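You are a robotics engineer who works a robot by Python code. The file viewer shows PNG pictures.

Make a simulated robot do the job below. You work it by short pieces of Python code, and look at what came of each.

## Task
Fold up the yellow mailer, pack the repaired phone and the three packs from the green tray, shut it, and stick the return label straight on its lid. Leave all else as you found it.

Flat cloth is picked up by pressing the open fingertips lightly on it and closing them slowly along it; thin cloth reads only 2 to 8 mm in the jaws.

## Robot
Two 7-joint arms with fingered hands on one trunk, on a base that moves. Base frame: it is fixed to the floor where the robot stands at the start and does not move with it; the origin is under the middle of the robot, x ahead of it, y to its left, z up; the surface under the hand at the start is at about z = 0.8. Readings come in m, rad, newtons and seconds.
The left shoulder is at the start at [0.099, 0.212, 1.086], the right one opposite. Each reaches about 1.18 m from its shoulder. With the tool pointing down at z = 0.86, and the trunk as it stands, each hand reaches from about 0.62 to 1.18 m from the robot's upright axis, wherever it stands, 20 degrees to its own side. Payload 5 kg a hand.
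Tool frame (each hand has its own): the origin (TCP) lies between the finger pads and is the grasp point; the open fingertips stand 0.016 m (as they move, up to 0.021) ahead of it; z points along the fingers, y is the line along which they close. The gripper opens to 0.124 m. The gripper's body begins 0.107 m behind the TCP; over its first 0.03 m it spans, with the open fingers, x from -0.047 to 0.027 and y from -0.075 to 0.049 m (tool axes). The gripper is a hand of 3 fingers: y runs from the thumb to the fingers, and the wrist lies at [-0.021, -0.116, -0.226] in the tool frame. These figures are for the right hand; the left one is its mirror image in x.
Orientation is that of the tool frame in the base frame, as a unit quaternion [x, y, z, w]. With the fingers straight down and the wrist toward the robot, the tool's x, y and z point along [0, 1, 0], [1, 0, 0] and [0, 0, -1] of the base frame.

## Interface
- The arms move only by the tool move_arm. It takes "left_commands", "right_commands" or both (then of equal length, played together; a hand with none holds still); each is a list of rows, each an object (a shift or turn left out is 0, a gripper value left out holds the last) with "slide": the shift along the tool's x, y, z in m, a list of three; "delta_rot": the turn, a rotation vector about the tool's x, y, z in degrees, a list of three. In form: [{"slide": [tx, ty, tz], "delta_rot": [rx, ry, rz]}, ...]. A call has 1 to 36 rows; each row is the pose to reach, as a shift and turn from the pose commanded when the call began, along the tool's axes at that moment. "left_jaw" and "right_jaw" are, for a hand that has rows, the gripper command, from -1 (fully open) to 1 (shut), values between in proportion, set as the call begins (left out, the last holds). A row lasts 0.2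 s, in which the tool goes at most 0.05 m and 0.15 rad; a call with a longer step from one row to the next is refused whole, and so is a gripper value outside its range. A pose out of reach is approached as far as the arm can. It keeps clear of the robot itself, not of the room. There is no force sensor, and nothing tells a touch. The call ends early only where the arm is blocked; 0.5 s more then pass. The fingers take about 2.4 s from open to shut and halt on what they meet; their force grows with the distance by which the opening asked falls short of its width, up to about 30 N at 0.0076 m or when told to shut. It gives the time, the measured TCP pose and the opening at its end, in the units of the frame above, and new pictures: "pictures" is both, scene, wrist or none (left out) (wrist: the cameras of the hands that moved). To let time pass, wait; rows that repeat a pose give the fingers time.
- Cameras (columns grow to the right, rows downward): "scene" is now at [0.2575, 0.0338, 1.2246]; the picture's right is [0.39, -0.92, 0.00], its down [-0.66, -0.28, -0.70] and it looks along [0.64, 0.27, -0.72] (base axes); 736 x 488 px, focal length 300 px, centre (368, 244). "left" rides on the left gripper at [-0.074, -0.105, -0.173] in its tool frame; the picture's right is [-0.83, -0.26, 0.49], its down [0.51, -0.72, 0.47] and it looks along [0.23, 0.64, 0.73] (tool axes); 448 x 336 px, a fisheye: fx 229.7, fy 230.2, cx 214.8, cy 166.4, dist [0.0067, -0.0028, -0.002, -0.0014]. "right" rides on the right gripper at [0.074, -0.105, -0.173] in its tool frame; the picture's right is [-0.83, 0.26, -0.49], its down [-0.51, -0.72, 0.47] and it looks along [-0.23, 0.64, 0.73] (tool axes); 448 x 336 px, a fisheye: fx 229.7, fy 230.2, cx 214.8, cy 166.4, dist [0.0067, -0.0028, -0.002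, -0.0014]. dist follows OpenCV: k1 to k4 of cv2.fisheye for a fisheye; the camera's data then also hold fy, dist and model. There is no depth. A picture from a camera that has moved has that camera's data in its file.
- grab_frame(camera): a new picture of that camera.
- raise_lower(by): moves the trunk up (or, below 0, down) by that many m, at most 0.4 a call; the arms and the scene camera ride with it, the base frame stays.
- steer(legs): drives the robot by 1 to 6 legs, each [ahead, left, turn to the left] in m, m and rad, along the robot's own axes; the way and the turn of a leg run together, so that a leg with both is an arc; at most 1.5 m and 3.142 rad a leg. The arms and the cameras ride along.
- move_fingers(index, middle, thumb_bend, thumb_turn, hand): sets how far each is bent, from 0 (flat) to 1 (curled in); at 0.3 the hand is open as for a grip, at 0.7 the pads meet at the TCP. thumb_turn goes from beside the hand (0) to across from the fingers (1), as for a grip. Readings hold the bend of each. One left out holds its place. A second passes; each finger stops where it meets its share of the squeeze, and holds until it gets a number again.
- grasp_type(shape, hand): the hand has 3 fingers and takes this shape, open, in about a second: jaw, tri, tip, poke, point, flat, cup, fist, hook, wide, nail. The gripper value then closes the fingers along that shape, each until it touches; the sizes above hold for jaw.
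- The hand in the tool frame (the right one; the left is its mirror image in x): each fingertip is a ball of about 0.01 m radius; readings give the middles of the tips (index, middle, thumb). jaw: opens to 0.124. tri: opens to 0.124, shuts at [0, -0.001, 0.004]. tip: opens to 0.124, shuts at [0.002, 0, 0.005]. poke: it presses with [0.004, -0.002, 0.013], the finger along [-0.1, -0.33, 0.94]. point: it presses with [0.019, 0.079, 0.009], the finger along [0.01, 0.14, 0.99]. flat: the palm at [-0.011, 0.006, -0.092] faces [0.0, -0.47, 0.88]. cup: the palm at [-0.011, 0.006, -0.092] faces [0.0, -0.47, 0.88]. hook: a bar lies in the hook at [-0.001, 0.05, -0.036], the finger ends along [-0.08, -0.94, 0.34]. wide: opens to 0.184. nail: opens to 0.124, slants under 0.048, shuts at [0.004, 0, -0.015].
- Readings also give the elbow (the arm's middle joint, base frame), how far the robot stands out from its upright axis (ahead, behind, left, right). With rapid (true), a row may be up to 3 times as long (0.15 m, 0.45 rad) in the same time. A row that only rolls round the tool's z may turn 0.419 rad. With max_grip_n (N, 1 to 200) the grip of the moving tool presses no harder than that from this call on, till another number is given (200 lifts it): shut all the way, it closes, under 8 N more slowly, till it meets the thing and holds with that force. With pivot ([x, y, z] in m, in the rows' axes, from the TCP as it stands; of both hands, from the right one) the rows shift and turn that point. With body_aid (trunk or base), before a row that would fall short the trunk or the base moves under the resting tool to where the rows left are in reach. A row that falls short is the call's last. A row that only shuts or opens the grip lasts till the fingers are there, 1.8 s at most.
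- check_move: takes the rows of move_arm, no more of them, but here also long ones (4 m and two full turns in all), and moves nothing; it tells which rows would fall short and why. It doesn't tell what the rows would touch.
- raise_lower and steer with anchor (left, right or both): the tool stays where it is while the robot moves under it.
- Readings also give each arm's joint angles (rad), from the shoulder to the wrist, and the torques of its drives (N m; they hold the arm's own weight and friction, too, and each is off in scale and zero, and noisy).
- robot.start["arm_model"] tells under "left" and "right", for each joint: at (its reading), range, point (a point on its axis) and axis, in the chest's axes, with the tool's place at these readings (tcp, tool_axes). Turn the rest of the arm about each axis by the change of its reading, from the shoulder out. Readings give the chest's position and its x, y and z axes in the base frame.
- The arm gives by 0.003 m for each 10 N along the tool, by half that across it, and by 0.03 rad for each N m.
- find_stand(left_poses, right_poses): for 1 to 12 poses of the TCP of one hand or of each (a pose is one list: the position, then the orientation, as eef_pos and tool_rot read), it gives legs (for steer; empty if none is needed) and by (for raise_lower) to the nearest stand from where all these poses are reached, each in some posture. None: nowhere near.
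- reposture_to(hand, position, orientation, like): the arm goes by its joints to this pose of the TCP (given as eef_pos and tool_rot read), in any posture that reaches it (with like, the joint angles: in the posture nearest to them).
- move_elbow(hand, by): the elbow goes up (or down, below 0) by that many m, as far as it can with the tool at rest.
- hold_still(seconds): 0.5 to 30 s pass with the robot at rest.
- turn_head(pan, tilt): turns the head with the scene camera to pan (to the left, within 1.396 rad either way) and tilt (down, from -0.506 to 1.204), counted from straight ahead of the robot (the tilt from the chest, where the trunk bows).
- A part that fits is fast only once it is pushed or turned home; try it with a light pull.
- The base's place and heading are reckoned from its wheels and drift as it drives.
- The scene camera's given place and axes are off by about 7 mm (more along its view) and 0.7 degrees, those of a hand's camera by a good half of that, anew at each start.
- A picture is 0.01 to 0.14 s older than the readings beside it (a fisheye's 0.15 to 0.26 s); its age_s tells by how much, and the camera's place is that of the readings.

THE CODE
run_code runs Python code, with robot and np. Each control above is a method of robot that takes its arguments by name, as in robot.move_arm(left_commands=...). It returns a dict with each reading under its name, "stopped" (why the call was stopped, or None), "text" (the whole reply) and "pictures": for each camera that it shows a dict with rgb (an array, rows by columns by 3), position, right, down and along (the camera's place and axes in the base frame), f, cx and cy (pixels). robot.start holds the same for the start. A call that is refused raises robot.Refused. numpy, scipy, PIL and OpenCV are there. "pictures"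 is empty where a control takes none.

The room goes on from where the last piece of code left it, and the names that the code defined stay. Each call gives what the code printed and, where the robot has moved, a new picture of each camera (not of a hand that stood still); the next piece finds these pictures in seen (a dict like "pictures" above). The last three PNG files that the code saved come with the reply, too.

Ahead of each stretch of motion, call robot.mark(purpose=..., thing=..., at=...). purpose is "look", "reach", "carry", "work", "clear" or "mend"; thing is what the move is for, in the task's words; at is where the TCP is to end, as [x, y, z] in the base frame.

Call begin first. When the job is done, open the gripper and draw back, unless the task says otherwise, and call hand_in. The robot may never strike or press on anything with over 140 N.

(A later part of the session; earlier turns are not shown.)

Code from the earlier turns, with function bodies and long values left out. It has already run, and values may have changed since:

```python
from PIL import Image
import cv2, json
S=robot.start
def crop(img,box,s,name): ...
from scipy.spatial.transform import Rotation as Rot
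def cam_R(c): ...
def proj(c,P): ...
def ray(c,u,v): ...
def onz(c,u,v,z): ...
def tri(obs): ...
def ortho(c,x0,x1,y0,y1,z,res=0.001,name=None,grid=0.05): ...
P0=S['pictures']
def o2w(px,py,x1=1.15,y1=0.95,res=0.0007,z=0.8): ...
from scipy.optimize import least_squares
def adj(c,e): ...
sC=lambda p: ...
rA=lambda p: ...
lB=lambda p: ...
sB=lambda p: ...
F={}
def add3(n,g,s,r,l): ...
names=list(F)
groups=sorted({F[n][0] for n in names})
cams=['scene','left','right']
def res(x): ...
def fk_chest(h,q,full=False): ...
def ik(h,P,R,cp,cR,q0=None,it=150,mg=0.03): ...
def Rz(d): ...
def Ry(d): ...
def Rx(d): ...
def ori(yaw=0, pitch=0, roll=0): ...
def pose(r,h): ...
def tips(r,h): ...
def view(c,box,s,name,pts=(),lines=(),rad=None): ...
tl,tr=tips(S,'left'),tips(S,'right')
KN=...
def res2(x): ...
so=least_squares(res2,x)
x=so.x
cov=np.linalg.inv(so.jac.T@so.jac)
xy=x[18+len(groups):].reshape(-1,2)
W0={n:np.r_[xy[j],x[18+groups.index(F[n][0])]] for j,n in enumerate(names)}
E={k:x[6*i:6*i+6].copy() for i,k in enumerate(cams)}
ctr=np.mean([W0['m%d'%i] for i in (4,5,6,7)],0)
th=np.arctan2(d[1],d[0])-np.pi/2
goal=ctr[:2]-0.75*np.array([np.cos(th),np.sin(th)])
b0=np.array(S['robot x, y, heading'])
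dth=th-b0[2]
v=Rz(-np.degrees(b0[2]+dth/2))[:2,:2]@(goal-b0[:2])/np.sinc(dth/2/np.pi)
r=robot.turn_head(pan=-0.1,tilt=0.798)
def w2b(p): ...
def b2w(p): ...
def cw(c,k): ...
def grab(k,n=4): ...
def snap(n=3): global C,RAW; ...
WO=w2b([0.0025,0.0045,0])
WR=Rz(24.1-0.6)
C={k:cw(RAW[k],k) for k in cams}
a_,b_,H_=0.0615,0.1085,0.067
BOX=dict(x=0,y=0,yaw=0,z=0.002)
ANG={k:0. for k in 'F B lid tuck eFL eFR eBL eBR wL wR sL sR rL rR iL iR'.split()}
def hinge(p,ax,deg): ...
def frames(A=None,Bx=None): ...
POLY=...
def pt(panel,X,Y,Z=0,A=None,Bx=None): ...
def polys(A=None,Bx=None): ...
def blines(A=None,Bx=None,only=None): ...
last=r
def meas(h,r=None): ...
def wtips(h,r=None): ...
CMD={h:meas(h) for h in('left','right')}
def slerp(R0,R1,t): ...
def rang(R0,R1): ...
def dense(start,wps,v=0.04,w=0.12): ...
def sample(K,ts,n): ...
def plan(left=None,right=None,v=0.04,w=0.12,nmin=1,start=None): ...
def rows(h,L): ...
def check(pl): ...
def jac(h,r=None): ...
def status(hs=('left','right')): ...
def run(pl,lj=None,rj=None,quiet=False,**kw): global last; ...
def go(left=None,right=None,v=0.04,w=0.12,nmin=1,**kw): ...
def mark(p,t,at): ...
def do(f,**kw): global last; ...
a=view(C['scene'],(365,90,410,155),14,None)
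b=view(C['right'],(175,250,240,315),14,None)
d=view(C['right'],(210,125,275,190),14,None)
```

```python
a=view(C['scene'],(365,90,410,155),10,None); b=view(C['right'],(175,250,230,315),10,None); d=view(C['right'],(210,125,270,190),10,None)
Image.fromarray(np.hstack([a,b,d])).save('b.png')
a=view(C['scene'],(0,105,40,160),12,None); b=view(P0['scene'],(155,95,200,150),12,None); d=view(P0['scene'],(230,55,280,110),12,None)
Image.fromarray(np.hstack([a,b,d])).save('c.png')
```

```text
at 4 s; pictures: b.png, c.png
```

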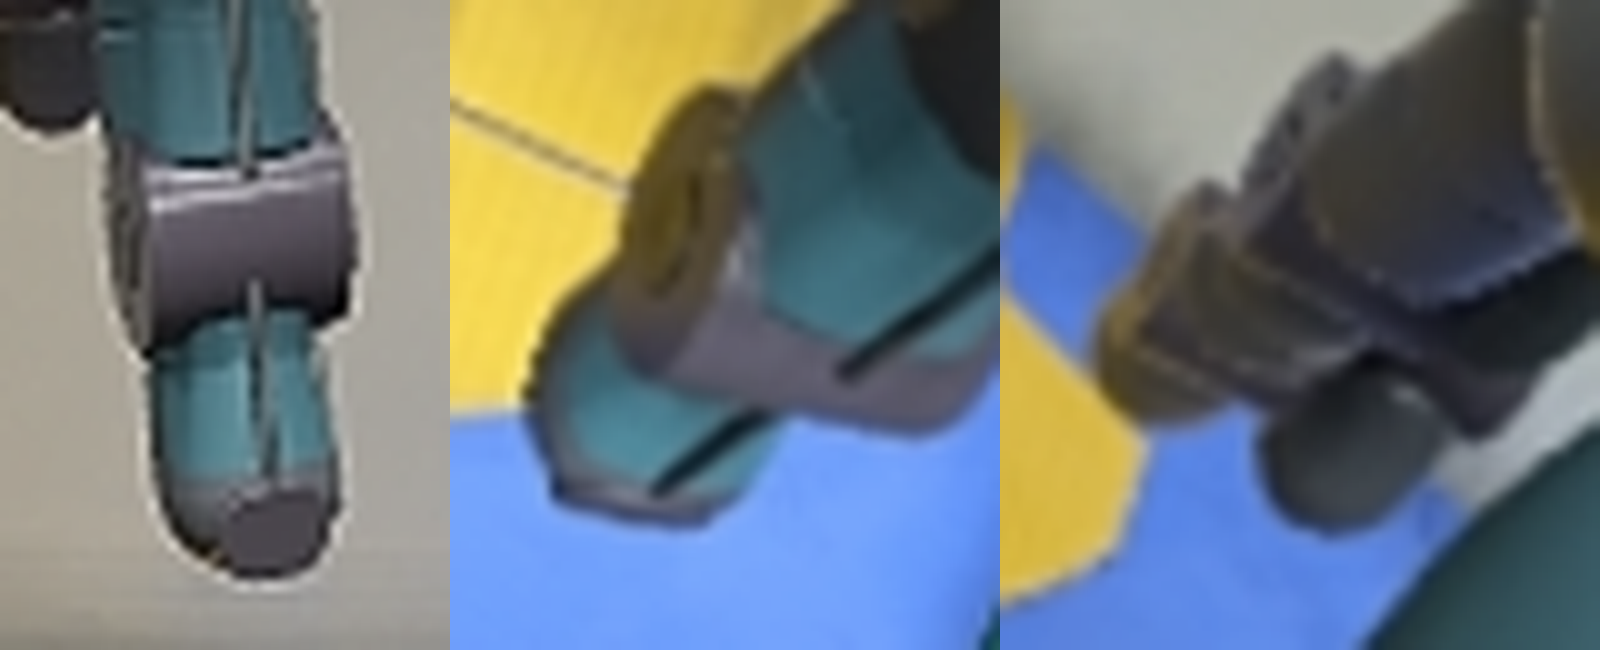

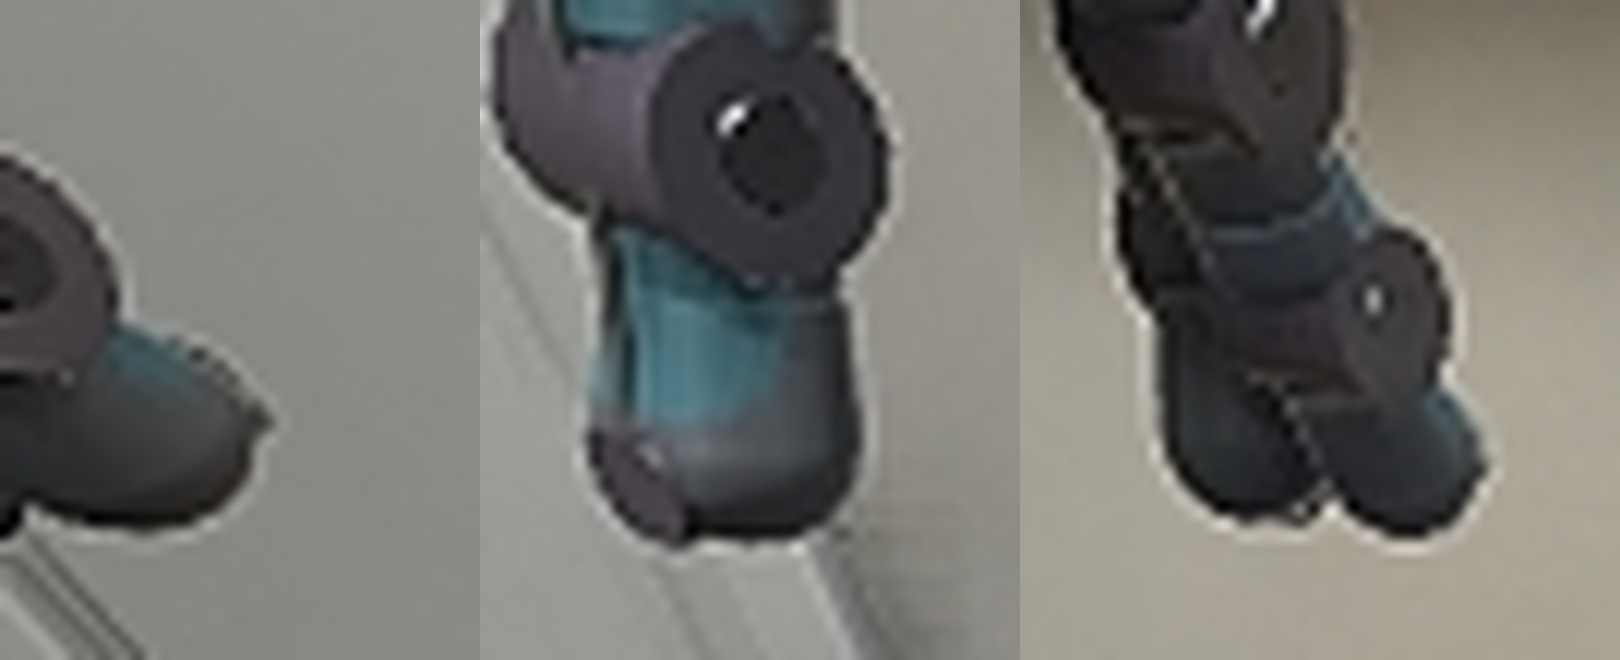

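```python
def jawv(g): return float(np.clip(1-2*g/0.124,-1,1))
pl=plan(left=[([-0.03,0.12,0.10],ori(-60)),([0.005,0.06,0.04],ori(-70),0.025)],right=[([-0.115,-0.055,0.08],ori(0,10)),([-0.12,-0.055,0.035],None,0.02)])
check(pl)
mark('reach','yellow mailer',[-0.12,-0.055,0.035])
do('grasp_type',shape='nail',hand='right')
print(last['right_fingertips'],last['right_bend'])
run(pl,lj=jawv(0.04),rj=jawv(0.04))
print(last['right_fingertips'],last['left_fingertips'])
snap()
view(C['scene'],(240,130,460,300),6,'a.png',pts=list(wtips('left'))+list(wtips('right')),rad=0.01)
```

```text
every row is in reach
left fingertips at the last pose, as now bent (base frame): [[0.671, 0.53, 0.836], [0.689, 0.547, 0.835], [0.579, 0.639, 0.838]]
right fingertips at the last pose, as now bent (base frame): [[0.621, 0.47, 0.843], [0.632, 0.447, 0.842], [0.495, 0.405, 0.82]]
[[0.0015, 0.0674, 0.0038], [-0.0128, -0.0039, -0.0546], [0.0005, -0.0719, 0.0016]] [0.32, 0.92, 0.3, 0.97]
left tcp [0.0065 0.058  0.0396] err mm [ 1.5 -2.  -0.4] rot err deg [ 0.1  0.2 -0.1] gap 0.0403 bend [0.57, 0.57, 0.57, 1.0]
   tips [[0.0096, 0.0269, 0.0347], [0.0306, 0.0345, 0.0346], [-0.0044, 0.0872, 0.0354]] q [ 1.6   0.58 -0.75  1.76  1.34 -1.46 -0.34] tau [30.41, 7.24, 18.3, 10.95, 0.49, 1.19, 0.34] elbow [-0.3   0.45  0.07]
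right tcp [-0.1196 -0.0541  0.0346] err mm [ 0.4  0.9 -0.4] rot err deg [-0.  -0.2  0. ] gap 0.0408 bend [0.67, 0.93, 0.5, 1.0]
   tips [[-0.0929, -0.0506, 0.055], [-0.1342, -0.0676, 0.0894], [-0.1538, -0.0509, 0.0462]] q [ 1.95  0.75 -1.44  2.39  0.58 -1.69  1.54] tau [34.23, 3.75, 15.71, 2.22, -1.48, 0.3, 0.06] elbow [-0.28 -0.52  0.2 ]
[[0.0035, 0.0299, -0.0154], [-0.0135, -0.0046, -0.0565], [0.0032, -0.0316, -0.0175]] [[-0.0077, 0.0303, 0.0048], [0.0147, 0.0303, 0.0049], [-0.0003, -0.0312, 0.0043]]
at 8 s; pictures: scene, right, left, a.png
```

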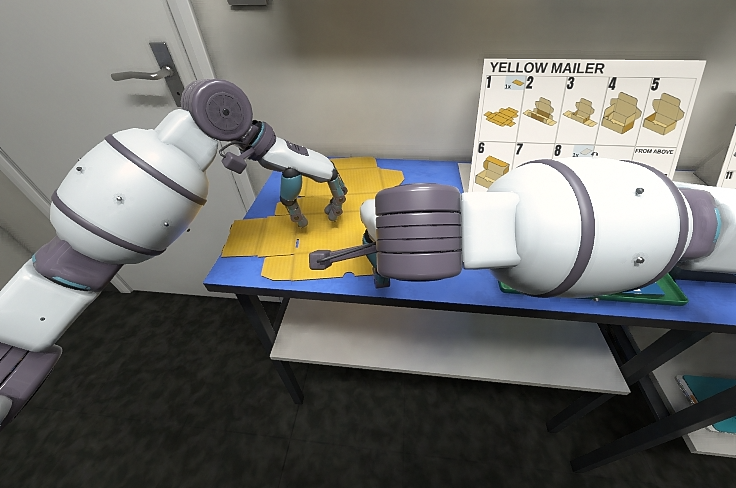

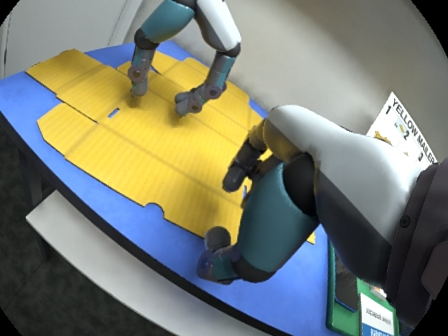

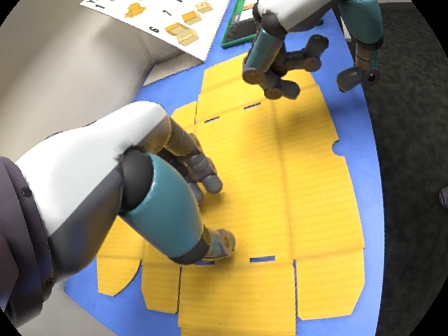

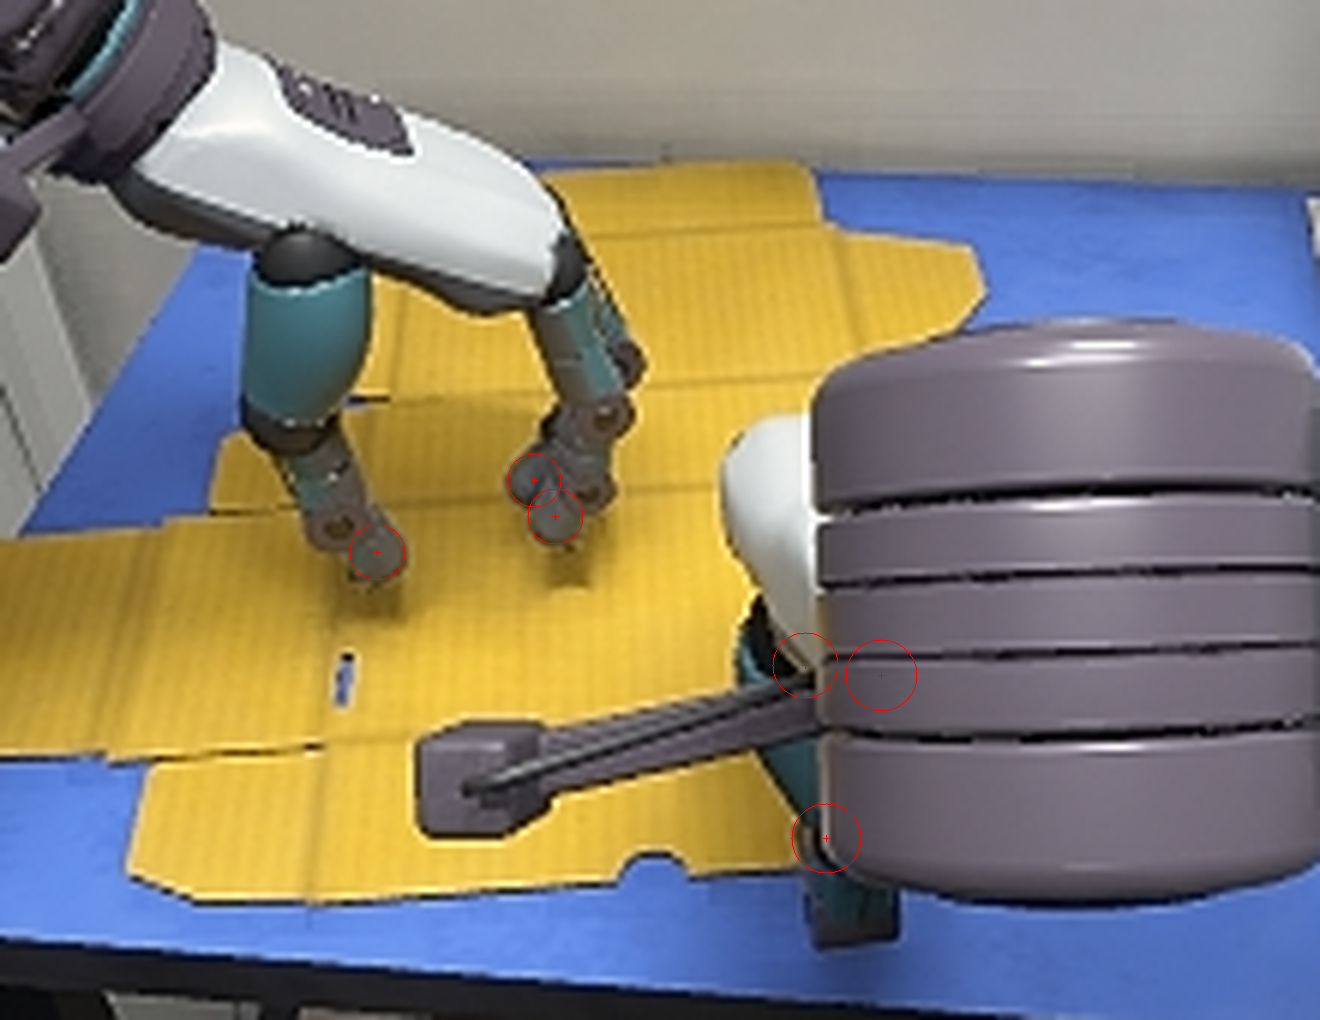

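```python
a=view(C['left'],(230,0,400,120),8,'a.png',pts=wtips('right'),rad=0.01)
b=view(C['right'],(115,10,245,130),9,'b.png',pts=wtips('left'),rad=0.01)
b=view(C['right'],(170,130,300,300),7,'c.png',pts=wtips('right'),rad=0.01,lines=blines(only=['F']))
```

```text
at 8 s; pictures: a.png, b.png, c.png
```

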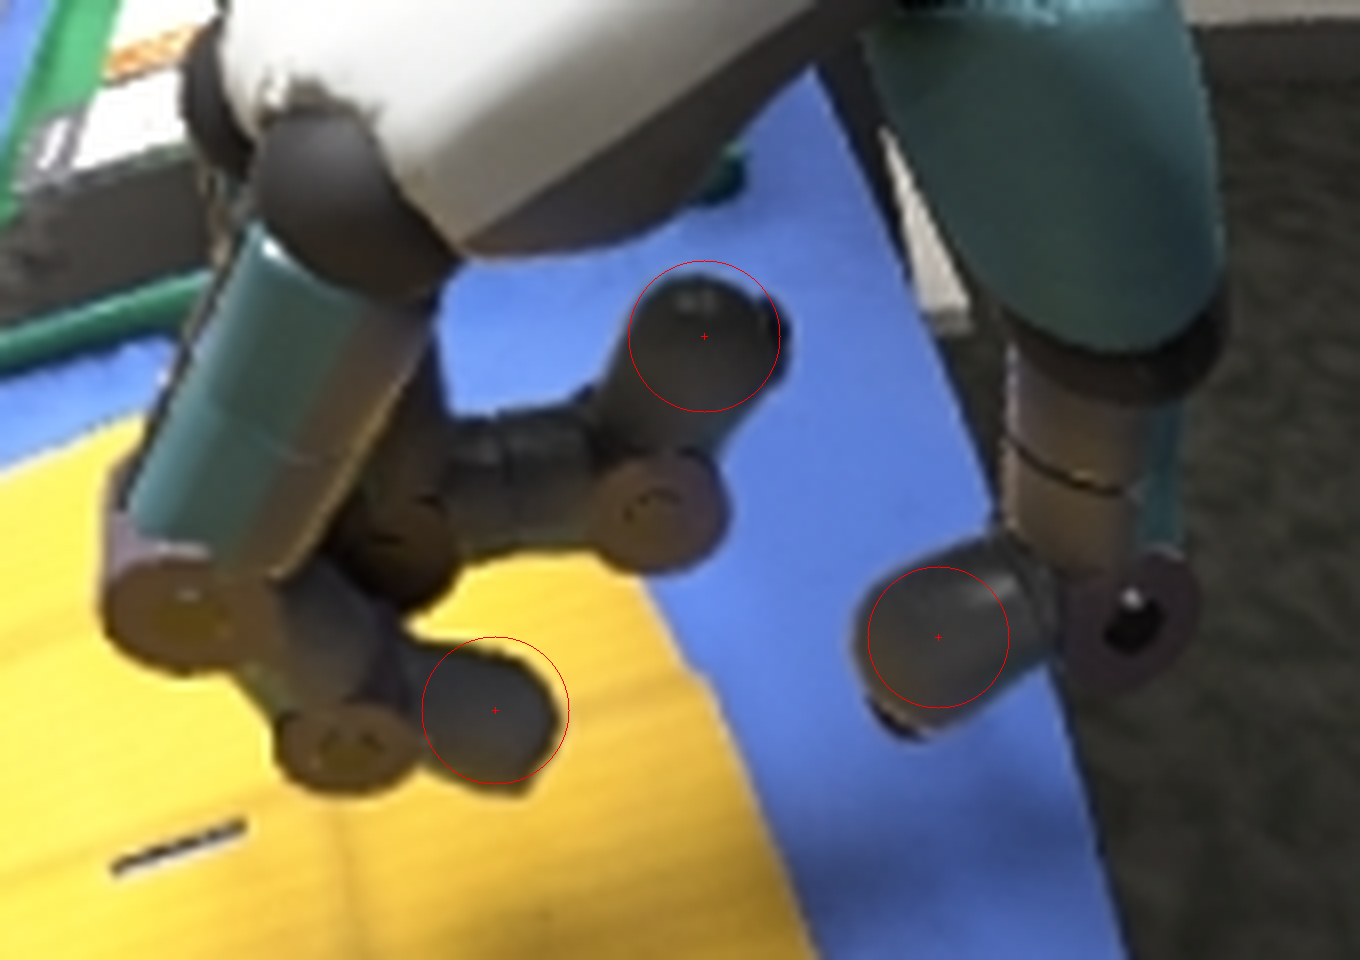

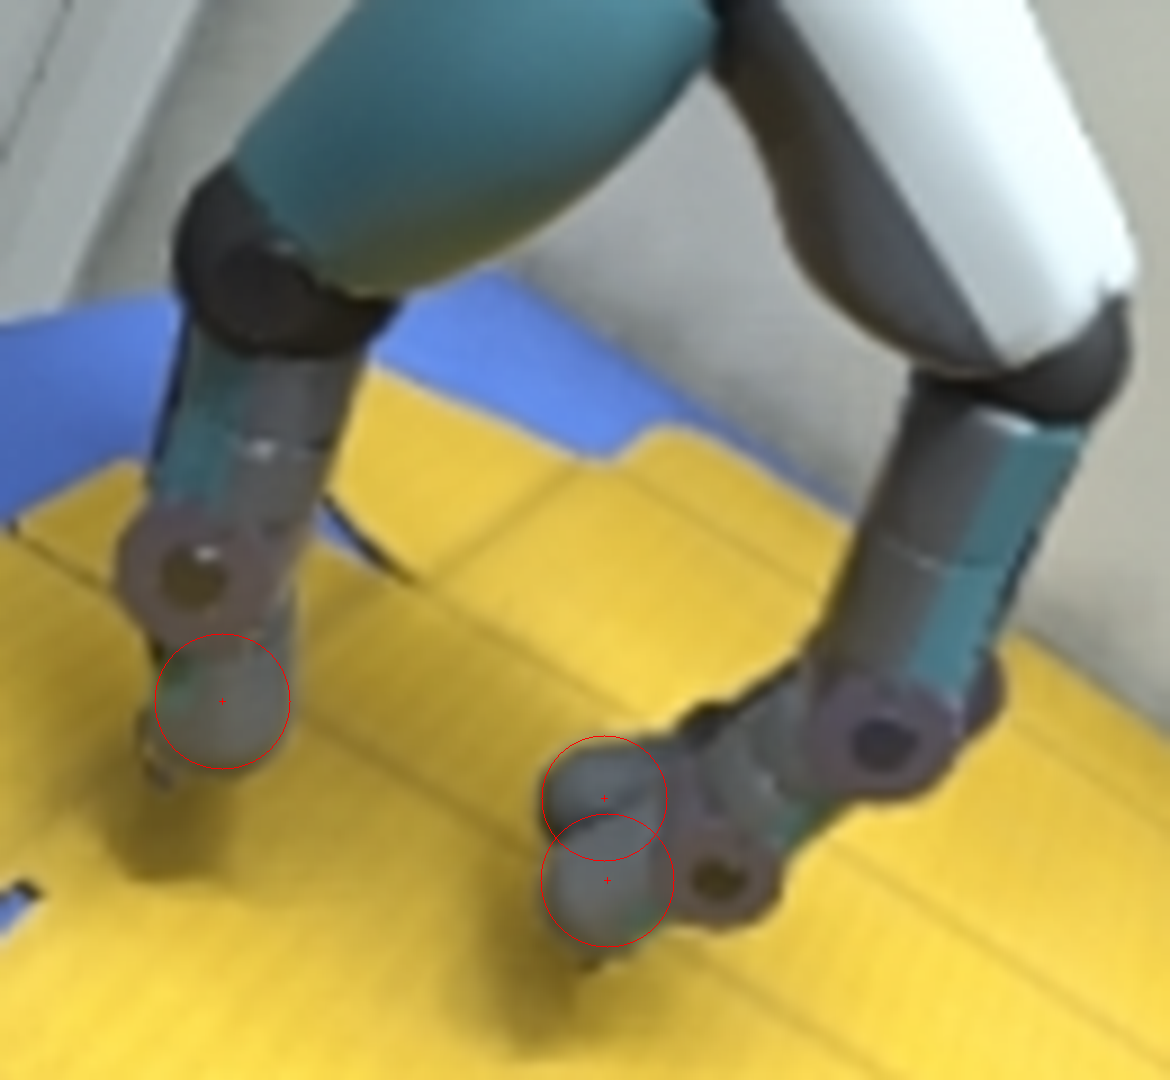

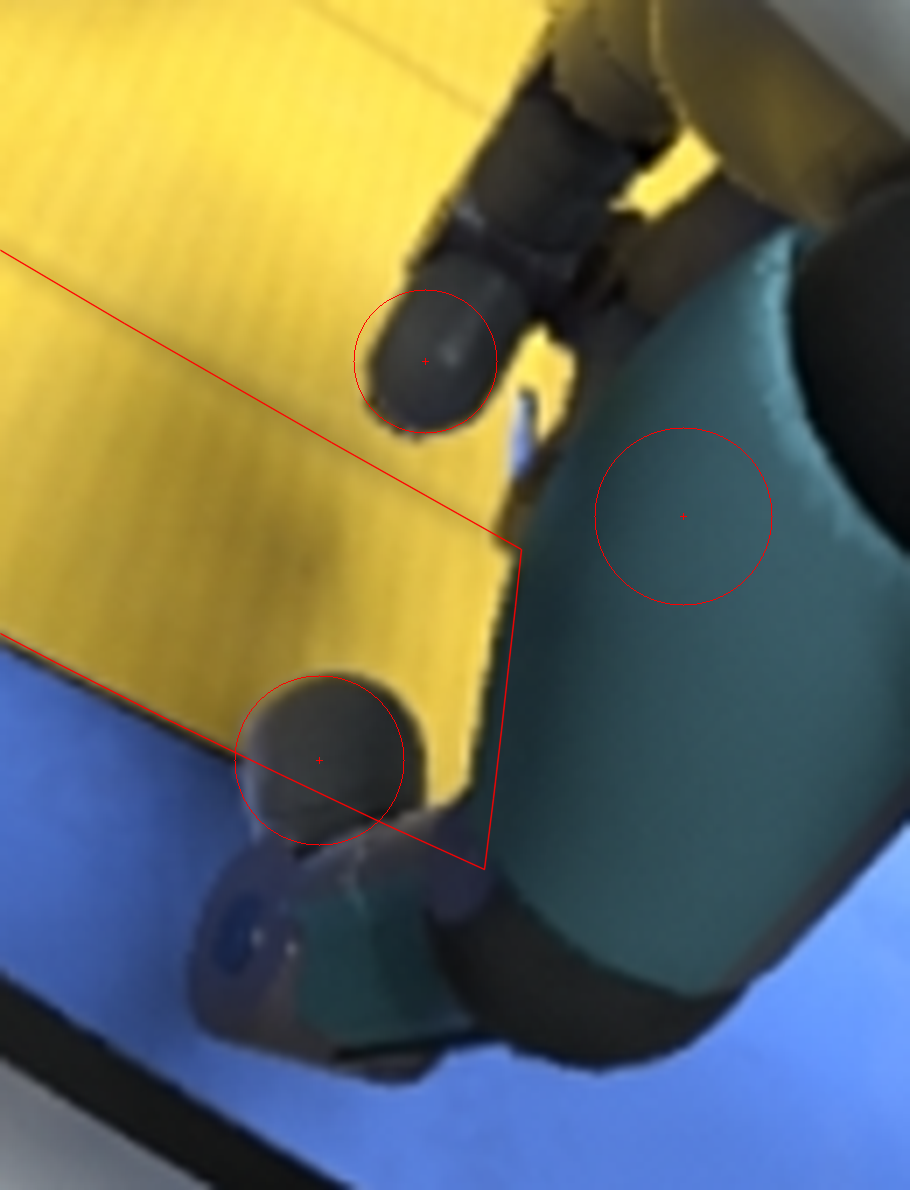

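```python
def onpl(c,u,v,p0,n):
    d=ray(c,u,v); p=np.asarray(c['position'],float); n=np.asarray(n,float)
    return p+d*((np.asarray(p0)-p)@n)/(d@n)
T=wtips('right'); c=C['left']
print(c['position'],ray(c,347,80))
for nm,px,i,dy in [('th ball',(930,640),2,0),('nail a',(868,695),2,0),('nail b',(890,727),2,0.003),('nail c',(925,740),2,0.005),('th joint',(1135,622),2,.012),('ix ball',(490,712),0,0),('ix nail',(528,792),0,0),('ix dip',(352,748),0,.01),('ix pip',(190,620),0,.011)]:
    P=onpl(c,230+px[0]/8,px[1]/8,T[i]+[0,dy,0],[0,1,0]); print(nm,((P-T[i])*1000).round(1))
def slice_view(c,O,U,V,ur,vr,res,name=None,grid=0.01):
    us=np.arange(ur[0],ur[1],res); vs=np.arange(vr[1],vr[0],-res); UU,VV=np.meshgrid(us,vs)
    P=np.asarray(O)+UU[...,None]*np.asarray(U)+VV[...,None]*np.asarray(V)
    uv=proj(c,P).astype(np.float32)
    im=cv2.remap(np.ascontiguousarray(c['rgb']).astype(np.uint8),uv[...,0]-0.5,uv[...,1]-0.5,cv2.INTER_CUBIC)
    for u in np.arange(np.ceil(ur[0]/grid)*grid,ur[1],grid):
        cc=int(round((u-ur[0])/res)); cv2.putText(im,'%d'%round(u*1000),(cc-10,12),0,0.4,(255,0,0),1)
        for v in np.arange(np.ceil(vr[0]/grid)*grid,vr[1],grid):
            cv2.drawMarker(im,(cc,int(round((vr[1]-v)/res))),(255,0,0),cv2.MARKER_CROSS,5,1)
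    for v in np.arange(np.ceil(vr[0]/grid)*grid,vr[1],grid): cv2.putText(im,'%d'%round(v*1000),(2,int(round((vr[1]-v)/res))+4),0,0.4,(255,0,0),1)
    if name: Image.fromarray(im).save(name)
    return im
c2=dict(c); c2['rgb']=(255*(c['rgb']/255.)**0.55).astype(np.uint8)
slice_view(c2,T[2],[1,0,0],[0,0,1],(-0.04,0.1),(-0.04,0.06),0.00012,'a.png');
```

```text
[-0.099   0.1344  0.2165] [-0.2111 -0.7189 -0.6623]
th ball [ 1.2  0.  -0.1]
nail a [11.1  0.  -6.9]
nail b [  9.3   3.  -10.7]
nail c [  5.    5.  -12.7]
th joint [-24.   12.    5.4]
ix ball [ 0.7  0.  -0.1]
ix nail [ -0.6   0.  -15.7]
ix dip [18.1 10.   9.7]
ix pip [29.1 11.  36.8]
at 8 s; pictures: a.png
```

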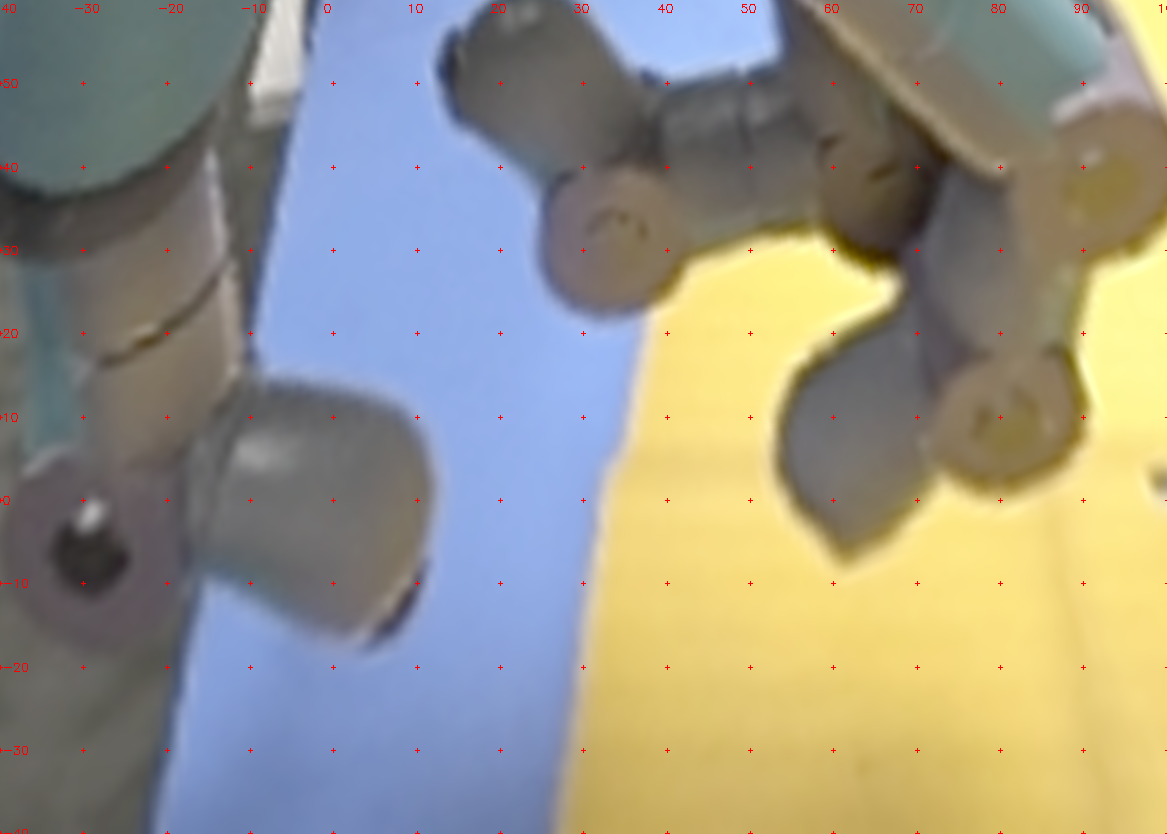

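```python
def force(h,tau0,r=None):
    r=r or last; J=jac(h,r); d=np.array(r[h+'_joint torques'])-np.array(tau0)
    Wt=np.array([1/1.5,1/1.,1/1.,1/.7,1/.25,1/.25,1/.15])
    return np.linalg.lstsq(J[:3].T*Wt[:,None],d*Wt,rcond=None)[0].round(1)
mark('reach','yellow mailer',[-0.1114,-0.055,-0.005])
do('move_fingers',index=0.9,hand='right')
go(left=[([0.005,0.06,0.024],None)],right=[([-0.1114,-0.055,0.004],ori(0,0))],v=0.012,w=0.07)
t0={h:last[h+'_joint torques'] for h in('left','right')}; print(last['right_fingertips'],last['left_fingertips'])
go(left=[([0.005,0.06,0.0145],None)],right=[([-0.1114,-0.055,-0.0055],ori(0,0))],v=0.004)
print({h:force(h,t0[h]) for h in t0}); print(last['right_fingertips'],last['left_fingertips'])
snap()
view(C['left'],(280,50,400,150),9,'a.png',pts=wtips('right'),rad=0.011,lines=blines(only=['F']));
```

```text
left tcp [0.0061 0.0587 0.0228] err mm [ 1.1 -1.3 -1.2] rot err deg [ 0.   0.  -0.1] gap 0.0403 bend [0.57, 0.57, 0.57, 1.0]
   tips [[0.0092, 0.0276, 0.018], [0.0302, 0.0352, 0.0179], [-0.0048, 0.0879, 0.0185]] q [ 1.57  0.58 -0.76  1.76  1.32 -1.44 -0.35] tau [31.06, 5.29, 18.17, 11.66, 0.7, 1.09, 0.35] elbow [-0.31  0.45  0.06]
right tcp [-0.11   -0.0537  0.0023] err mm [ 1.4  1.3 -1.7] rot err deg [ 0.1 -0.2  0. ] gap 0.0171 bend [0.9, 0.93, 0.5, 1.0]
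   tips [[-0.1287, -0.0461, 0.0482], [-0.1148, -0.0674, 0.0588], [-0.1416, -0.0506, 0.0197]] q [ 1.93  0.74 -1.42  2.28  0.74 -1.63  1.48] tau [35.3, 4.44, 16.28, 2.91, -1.15, 0.18, -0.05] elbow [-0.28 -0.51  0.19]
[[0.0077, -0.0186, -0.0459], [-0.0135, -0.0046, -0.0565], [0.0032, -0.0316, -0.0175]] [[-0.0077, 0.0303, 0.0048], [0.0147, 0.0303, 0.0049], [-0.0003, -0.0312, 0.0043]]
left tcp [0.0057 0.0591 0.0204] err mm [ 0.7 -0.9  5.9] rot err deg [ 0.   0.1 -0.1] gap 0.0403 bend [0.57, 0.57, 0.57, 1.0]
   tips [[0.0088, 0.028, 0.0156], [0.0298, 0.0356, 0.0155], [-0.0052, 0.0883, 0.0161]] q [ 1.57  0.58 -0.76  1.76  1.32 -1.43 -0.36] tau [26.03, 6.32, 12.78, 8.64, -0.35, 0.47, 0.25] elbow [-0.31  0.45  0.06]
right tcp [-0.1112 -0.0537 -0.0053] err mm [0.2 1.3 0.2] rot err deg [ 0.2 -0.3  0. ] gap 0.0172 bend [0.9, 0.93, 0.5, 1.0]
   tips [[-0.13, -0.0462, 0.0405], [-0.1161, -0.0674, 0.0511], [-0.1417, -0.052, 0.012]] q [ 1.91  0.74 -1.43  2.28  0.72 -1.62  1.48] tau [34.0, 4.36, 15.91, 3.32, -1.03, 0.41, 0.02] elbow [-0.28 -0.51  0.18]
{'left': array([  2.4,  -0.6, -10.8]), 'right': array([-0.2,  0.9, -0.9])}
[[0.0077, -0.0186, -0.0459], [-0.0135, -0.0046, -0.0565], [0.0018, -0.0304, -0.0174]] [[-0.0077, 0.0303, 0.0048], [0.0147, 0.0303, 0.0049], [-0.0003, -0.0312, 0.0043]]
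at 12 s; pictures: scene, right, left, a.png
```

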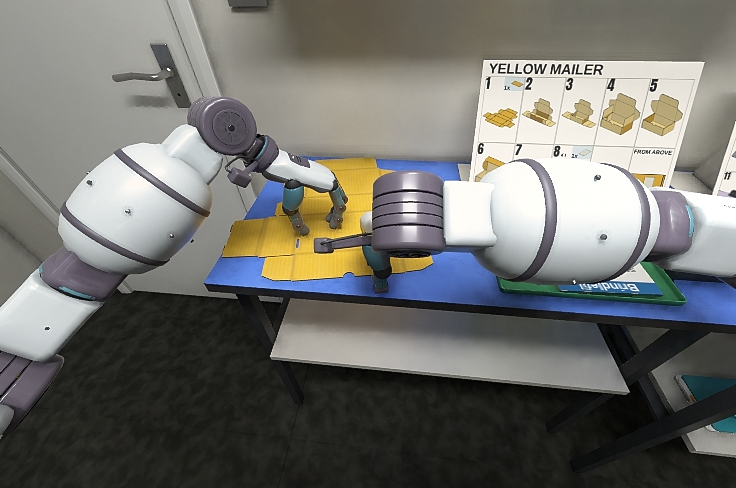

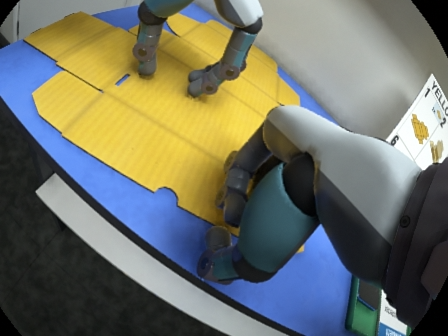

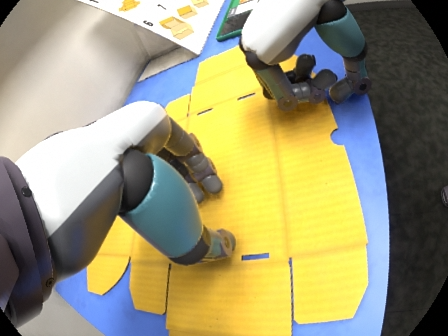

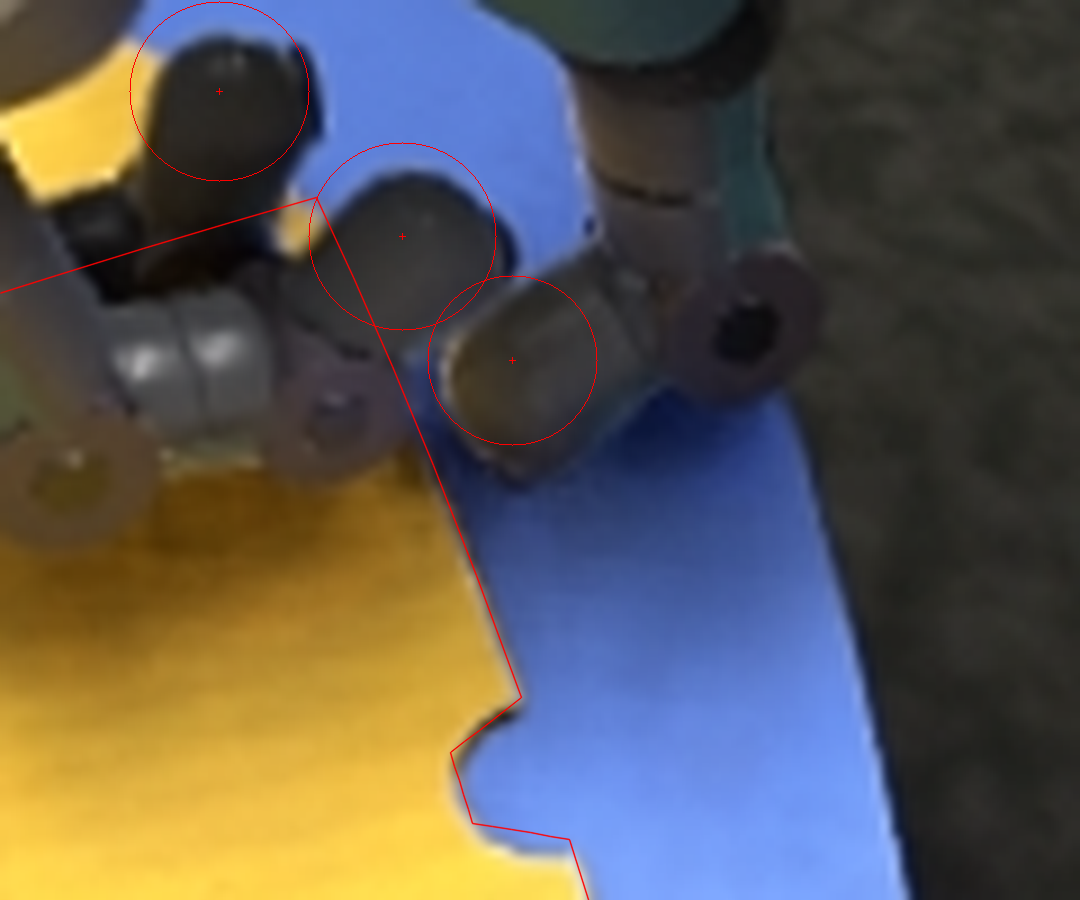

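```python
mark('work','yellow mailer',[-0.09,-0.055,0.028])
t0['right']=last['right_joint torques']
go(right=[([-0.1105,-0.055,-0.007],None,0.002),([-0.1025,-0.055,-0.007],None,0.003)])
print(force('right',t0['right']),last['right_fingertips'])
snap(2)
a=view(C['left'],(290,55,380,135),8,None,lines=blines(only=['F']))
P00=CMD['right'][0].copy()
Rr=0.0655
arc=[(P00+[Rr*(1-np.cos(t)),0,Rr*np.sin(t)+0.001],None) for t in np.radians([5,10,15,20,25,30])]
go(right=arc,v=0.006)
print(force('right',t0['right']),last['right_fingertips'])
snap(2)
b=view(C['left'],(290,45,380,125),8,None,lines=blines({'F':30},only=['F']))
Image.fromarray(np.hstack([a,b])).save('a.png')
```

```text
right tcp [-0.1029 -0.055  -0.0058] err mm [-0.4  0.   1.2] rot err deg [ 0.1 -0.2  0. ] gap 0.0177 bend [0.9, 0.93, 0.49, 1.0]
   tips [[-0.1216, -0.0474, 0.0401], [-0.1077, -0.0686, 0.0507], [-0.1342, -0.0533, 0.0115]] q [ 1.91  0.74 -1.42  2.26  0.73 -1.6   1.46] tau [34.1, 4.24, 15.16, 1.55, -1.74, 0.61, -0.06] elbow [-0.28 -0.51  0.18]
[ 4.2  0.9 -2.7] [[0.0077, -0.0186, -0.0459], [-0.0135, -0.0046, -0.0565], [0.0017, -0.0312, -0.0174]]
right tcp [-0.0922 -0.0538  0.0263] err mm [ 1.6  1.2 -0.5] rot err deg [ 0.1 -0.4  0. ] gap 0.0176 bend [0.9, 0.93, 0.5, 1.0]
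   tips [[-0.111, -0.0462, 0.0721], [-0.0971, -0.0674, 0.0827], [-0.1238, -0.0523, 0.043]] q [ 1.96  0.74 -1.39  2.25  0.79 -1.62  1.44] tau [35.18, 3.12, 16.43, 1.99, -1.12, 0.33, -0.13] elbow [-0.28 -0.51  0.21]
[ 1.2 -0.  -0.3] [[0.0077, -0.0186, -0.0459], [-0.0135, -0.0046, -0.0565], [0.0016, -0.0315, -0.0169]]
at 15 s; pictures: scene, right, a.png
```

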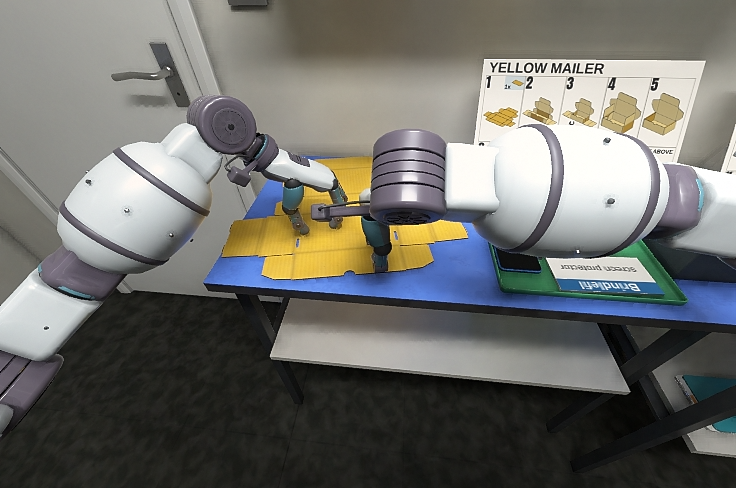

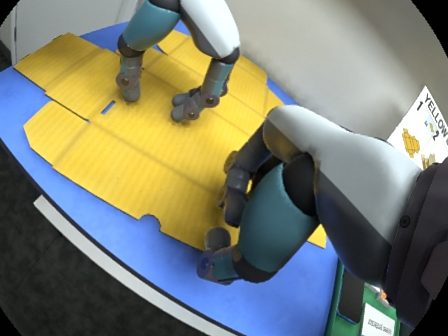

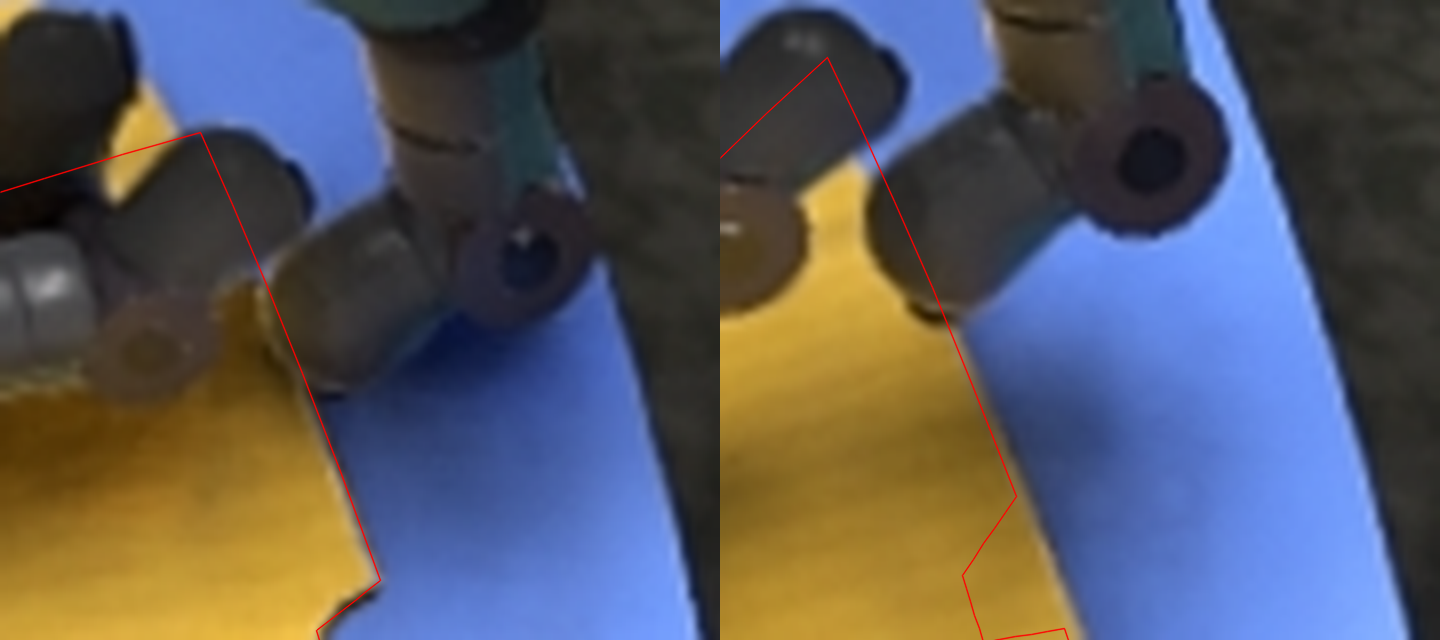

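```python
snap(4)
ims=[ortho(C[k],-0.16,0.0,-0.15,0.18,0.003,0.0003,None,grid=0.01) for k in cams]
Image.fromarray(np.vstack(ims[:2])).save('a.png');Image.fromarray(ims[2]).save('b.png')
c2=dict(C['left']); c2['rgb']=(255*(c2['rgb']/255.)**0.55).astype(np.uint8)
slice_view(c2,wtips('right')[2],[1,0,0],[0,0,1],(-0.04,0.03),(-0.03,0.03),0.0001,'c.png',grid=0.005);
```

```text
at 15 s; pictures: a.png, b.png, c.png
```

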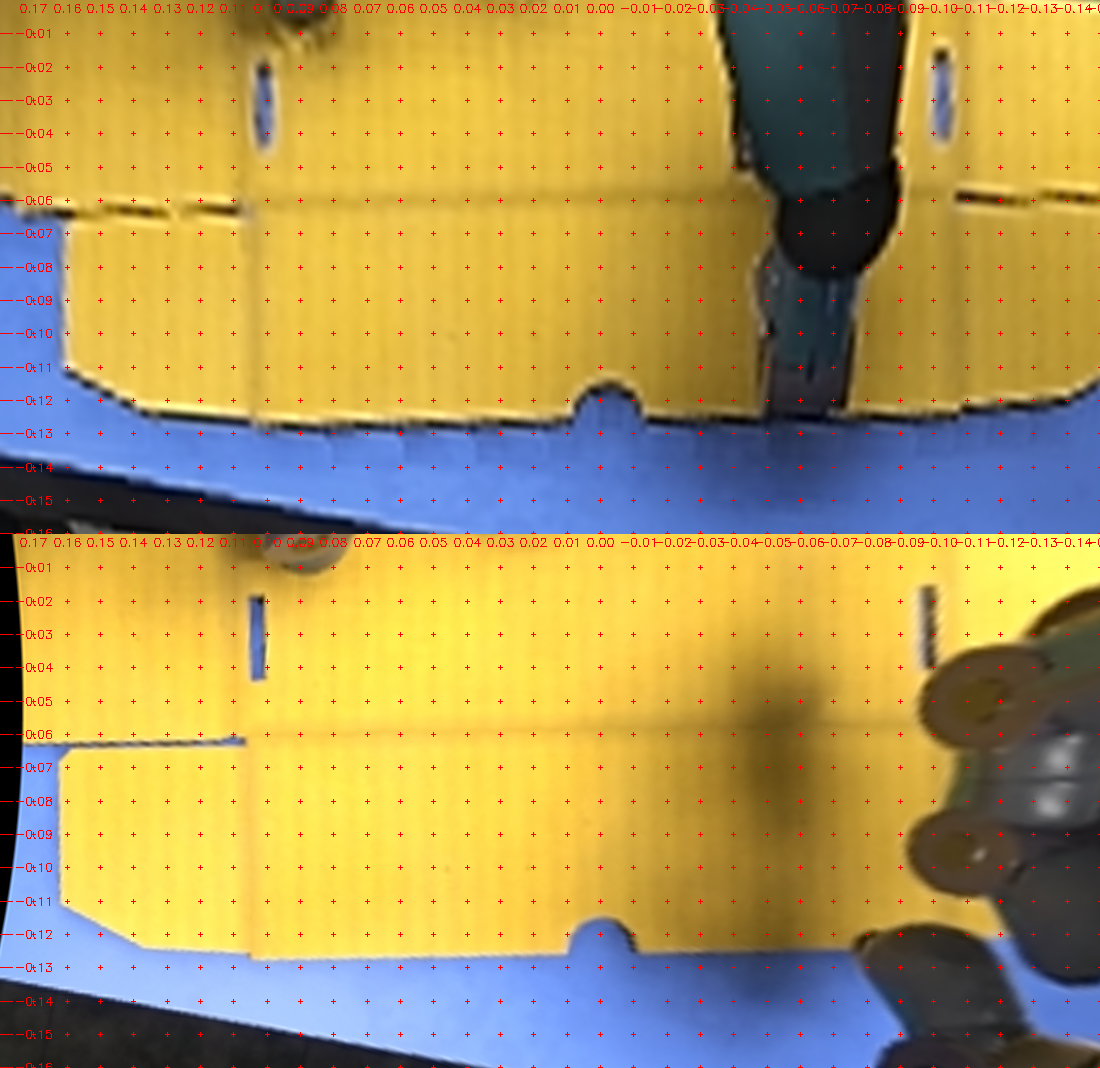

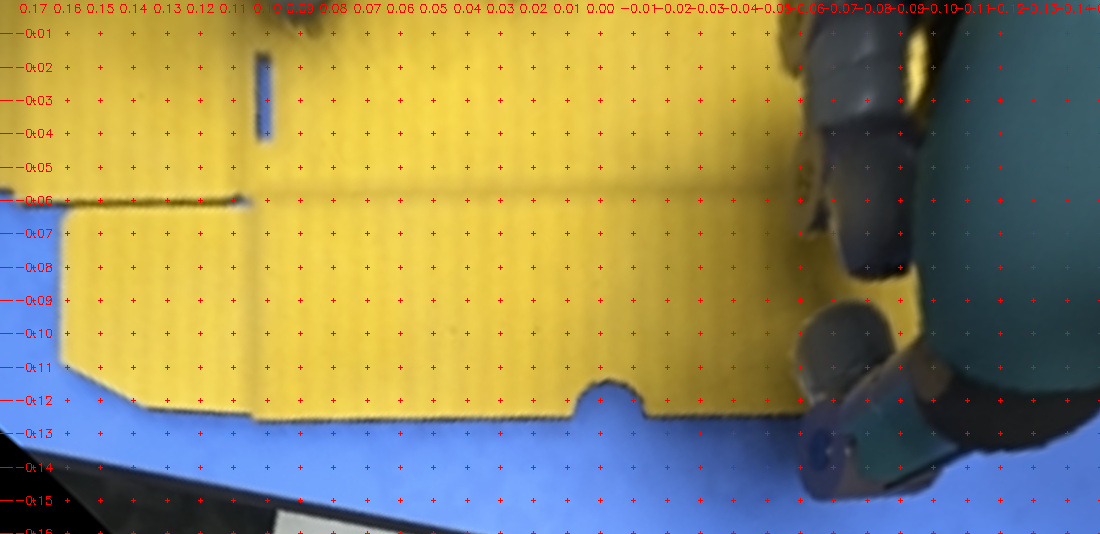

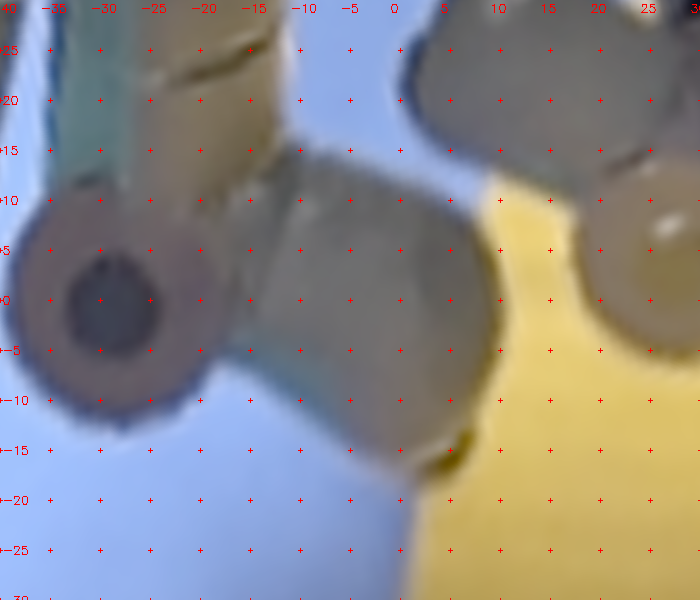

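```python
def tip_pose(h,i,P,R,loc=None):
    t=np.array(last[h+'_fingertips'][i] if loc is None else loc); return (np.array(P,float)-R@t,R)
th_loc=np.array([0.0016,-0.0315,-0.0172])
Rn=ori(0,-11)
TP=lambda x,z,v=0.004,R=Rn,y=-0.045: (*tip_pose('right',2,[x,y,z],R,th_loc),v)
mark('mend','yellow mailer',TP(-0.128,0.011)[0])
go(left=[([0.005,0.06,0.0125],None)],right=[TP(-0.139,0.022,0.012),TP(-0.139,0.0105,0.004)],w=0.08)
t0['right']=last['right_joint torques']
mark('work','yellow mailer',TP(-0.115,0.045)[0])
go(right=[TP(-0.127,0.0105,0.003)])
print(force('right',t0['right']),last['right_fingertips'])
snap(2)
a=view(C['left'],(290,60,380,140),8,None)
go(right=[TP(-0.1255,0.016,0.003),TP(-0.124,0.021,0.003),TP(-0.1215,0.029)])
print(force('right',t0['right']),last['right_fingertips'])
snap(2)
b=view(C['left'],(290,60,380,140),8,None)
Image.fromarray(np.hstack([a,b])).save('a.png')
```

```text
left tcp [0.0049 0.059  0.0196] err mm [-0.1 -1.   7.1] rot err deg [0. 0. 0.] gap 0.0417 bend [0.57, 0.57, 0.56, 1.0]
   tips [[0.0073, 0.0283, 0.0154], [0.0291, 0.0356, 0.0147], [-0.0045, 0.0873, 0.016]] q [ 1.56  0.58 -0.76  1.76  1.32 -1.43 -0.36] tau [25.32, 6.38, 10.66, 9.3, 0.3, -0.07, 0.36] elbow [-0.31  0.45  0.06]
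right tcp [-0.1098 -0.0483 -0.0101] err mm [ 1.5 -1.7  2.3] rot err deg [ 0.2 -0.2 -0. ] gap 0.0173 bend [0.9, 0.93, 0.5, 1.0]
   tips [[-0.1195, -0.0408, 0.0385], [-0.1037, -0.062, 0.0462], [-0.1376, -0.0468, 0.0124]] q [ 1.92  0.71 -1.39  2.17  0.94 -1.62  1.41] tau [35.74, 4.21, 15.91, 1.0, -0.75, 0.46, -0.16] elbow [-0.27 -0.5   0.18]
right tcp [-0.1018 -0.0459 -0.0092] err mm [-2.4  0.7  3.2] rot err deg [ 0.1 -0.2  0.1] gap 0.0188 bend [0.9, 0.93, 0.48, 1.0]
   tips [[-0.1115, -0.0383, 0.0394], [-0.0958, -0.0595, 0.0471], [-0.1307, -0.0442, 0.0128]] q [ 1.92  0.7  -1.39  2.14  0.94 -1.61  1.39] tau [35.24, 4.79, 15.3, -0.76, -2.44, 0.95, 0.13] elbow [-0.27 -0.5   0.19]
[ 7.   1.7 -3.4] [[0.0077, -0.0186, -0.0459], [-0.0135, -0.0046, -0.0565], [0.0018, -0.0325, -0.0162]]
right tcp [-0.0955 -0.0466  0.0057] err mm [-1.7  0.  -0.4] rot err deg [ 0.4 -0.5 -0. ] gap 0.0214 bend [0.9, 0.93, 0.45, 1.0]
   tips [[-0.1054, -0.0392, 0.0543], [-0.0898, -0.0605, 0.062], [-0.1271, -0.0441, 0.0253]] q [ 1.94  0.7  -1.37  2.14  0.96 -1.62  1.38] tau [42.47, 3.93, 19.65, -2.08, -3.29, 1.14, 0.11] elbow [-0.27 -0.5   0.19]
[9.1 1.2 5.1] [[0.0077, -0.0186, -0.0459], [-0.0135, -0.0046, -0.0565], [0.0026, -0.0346, -0.0135]]
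at 20 s; pictures: scene, right, a.png
```

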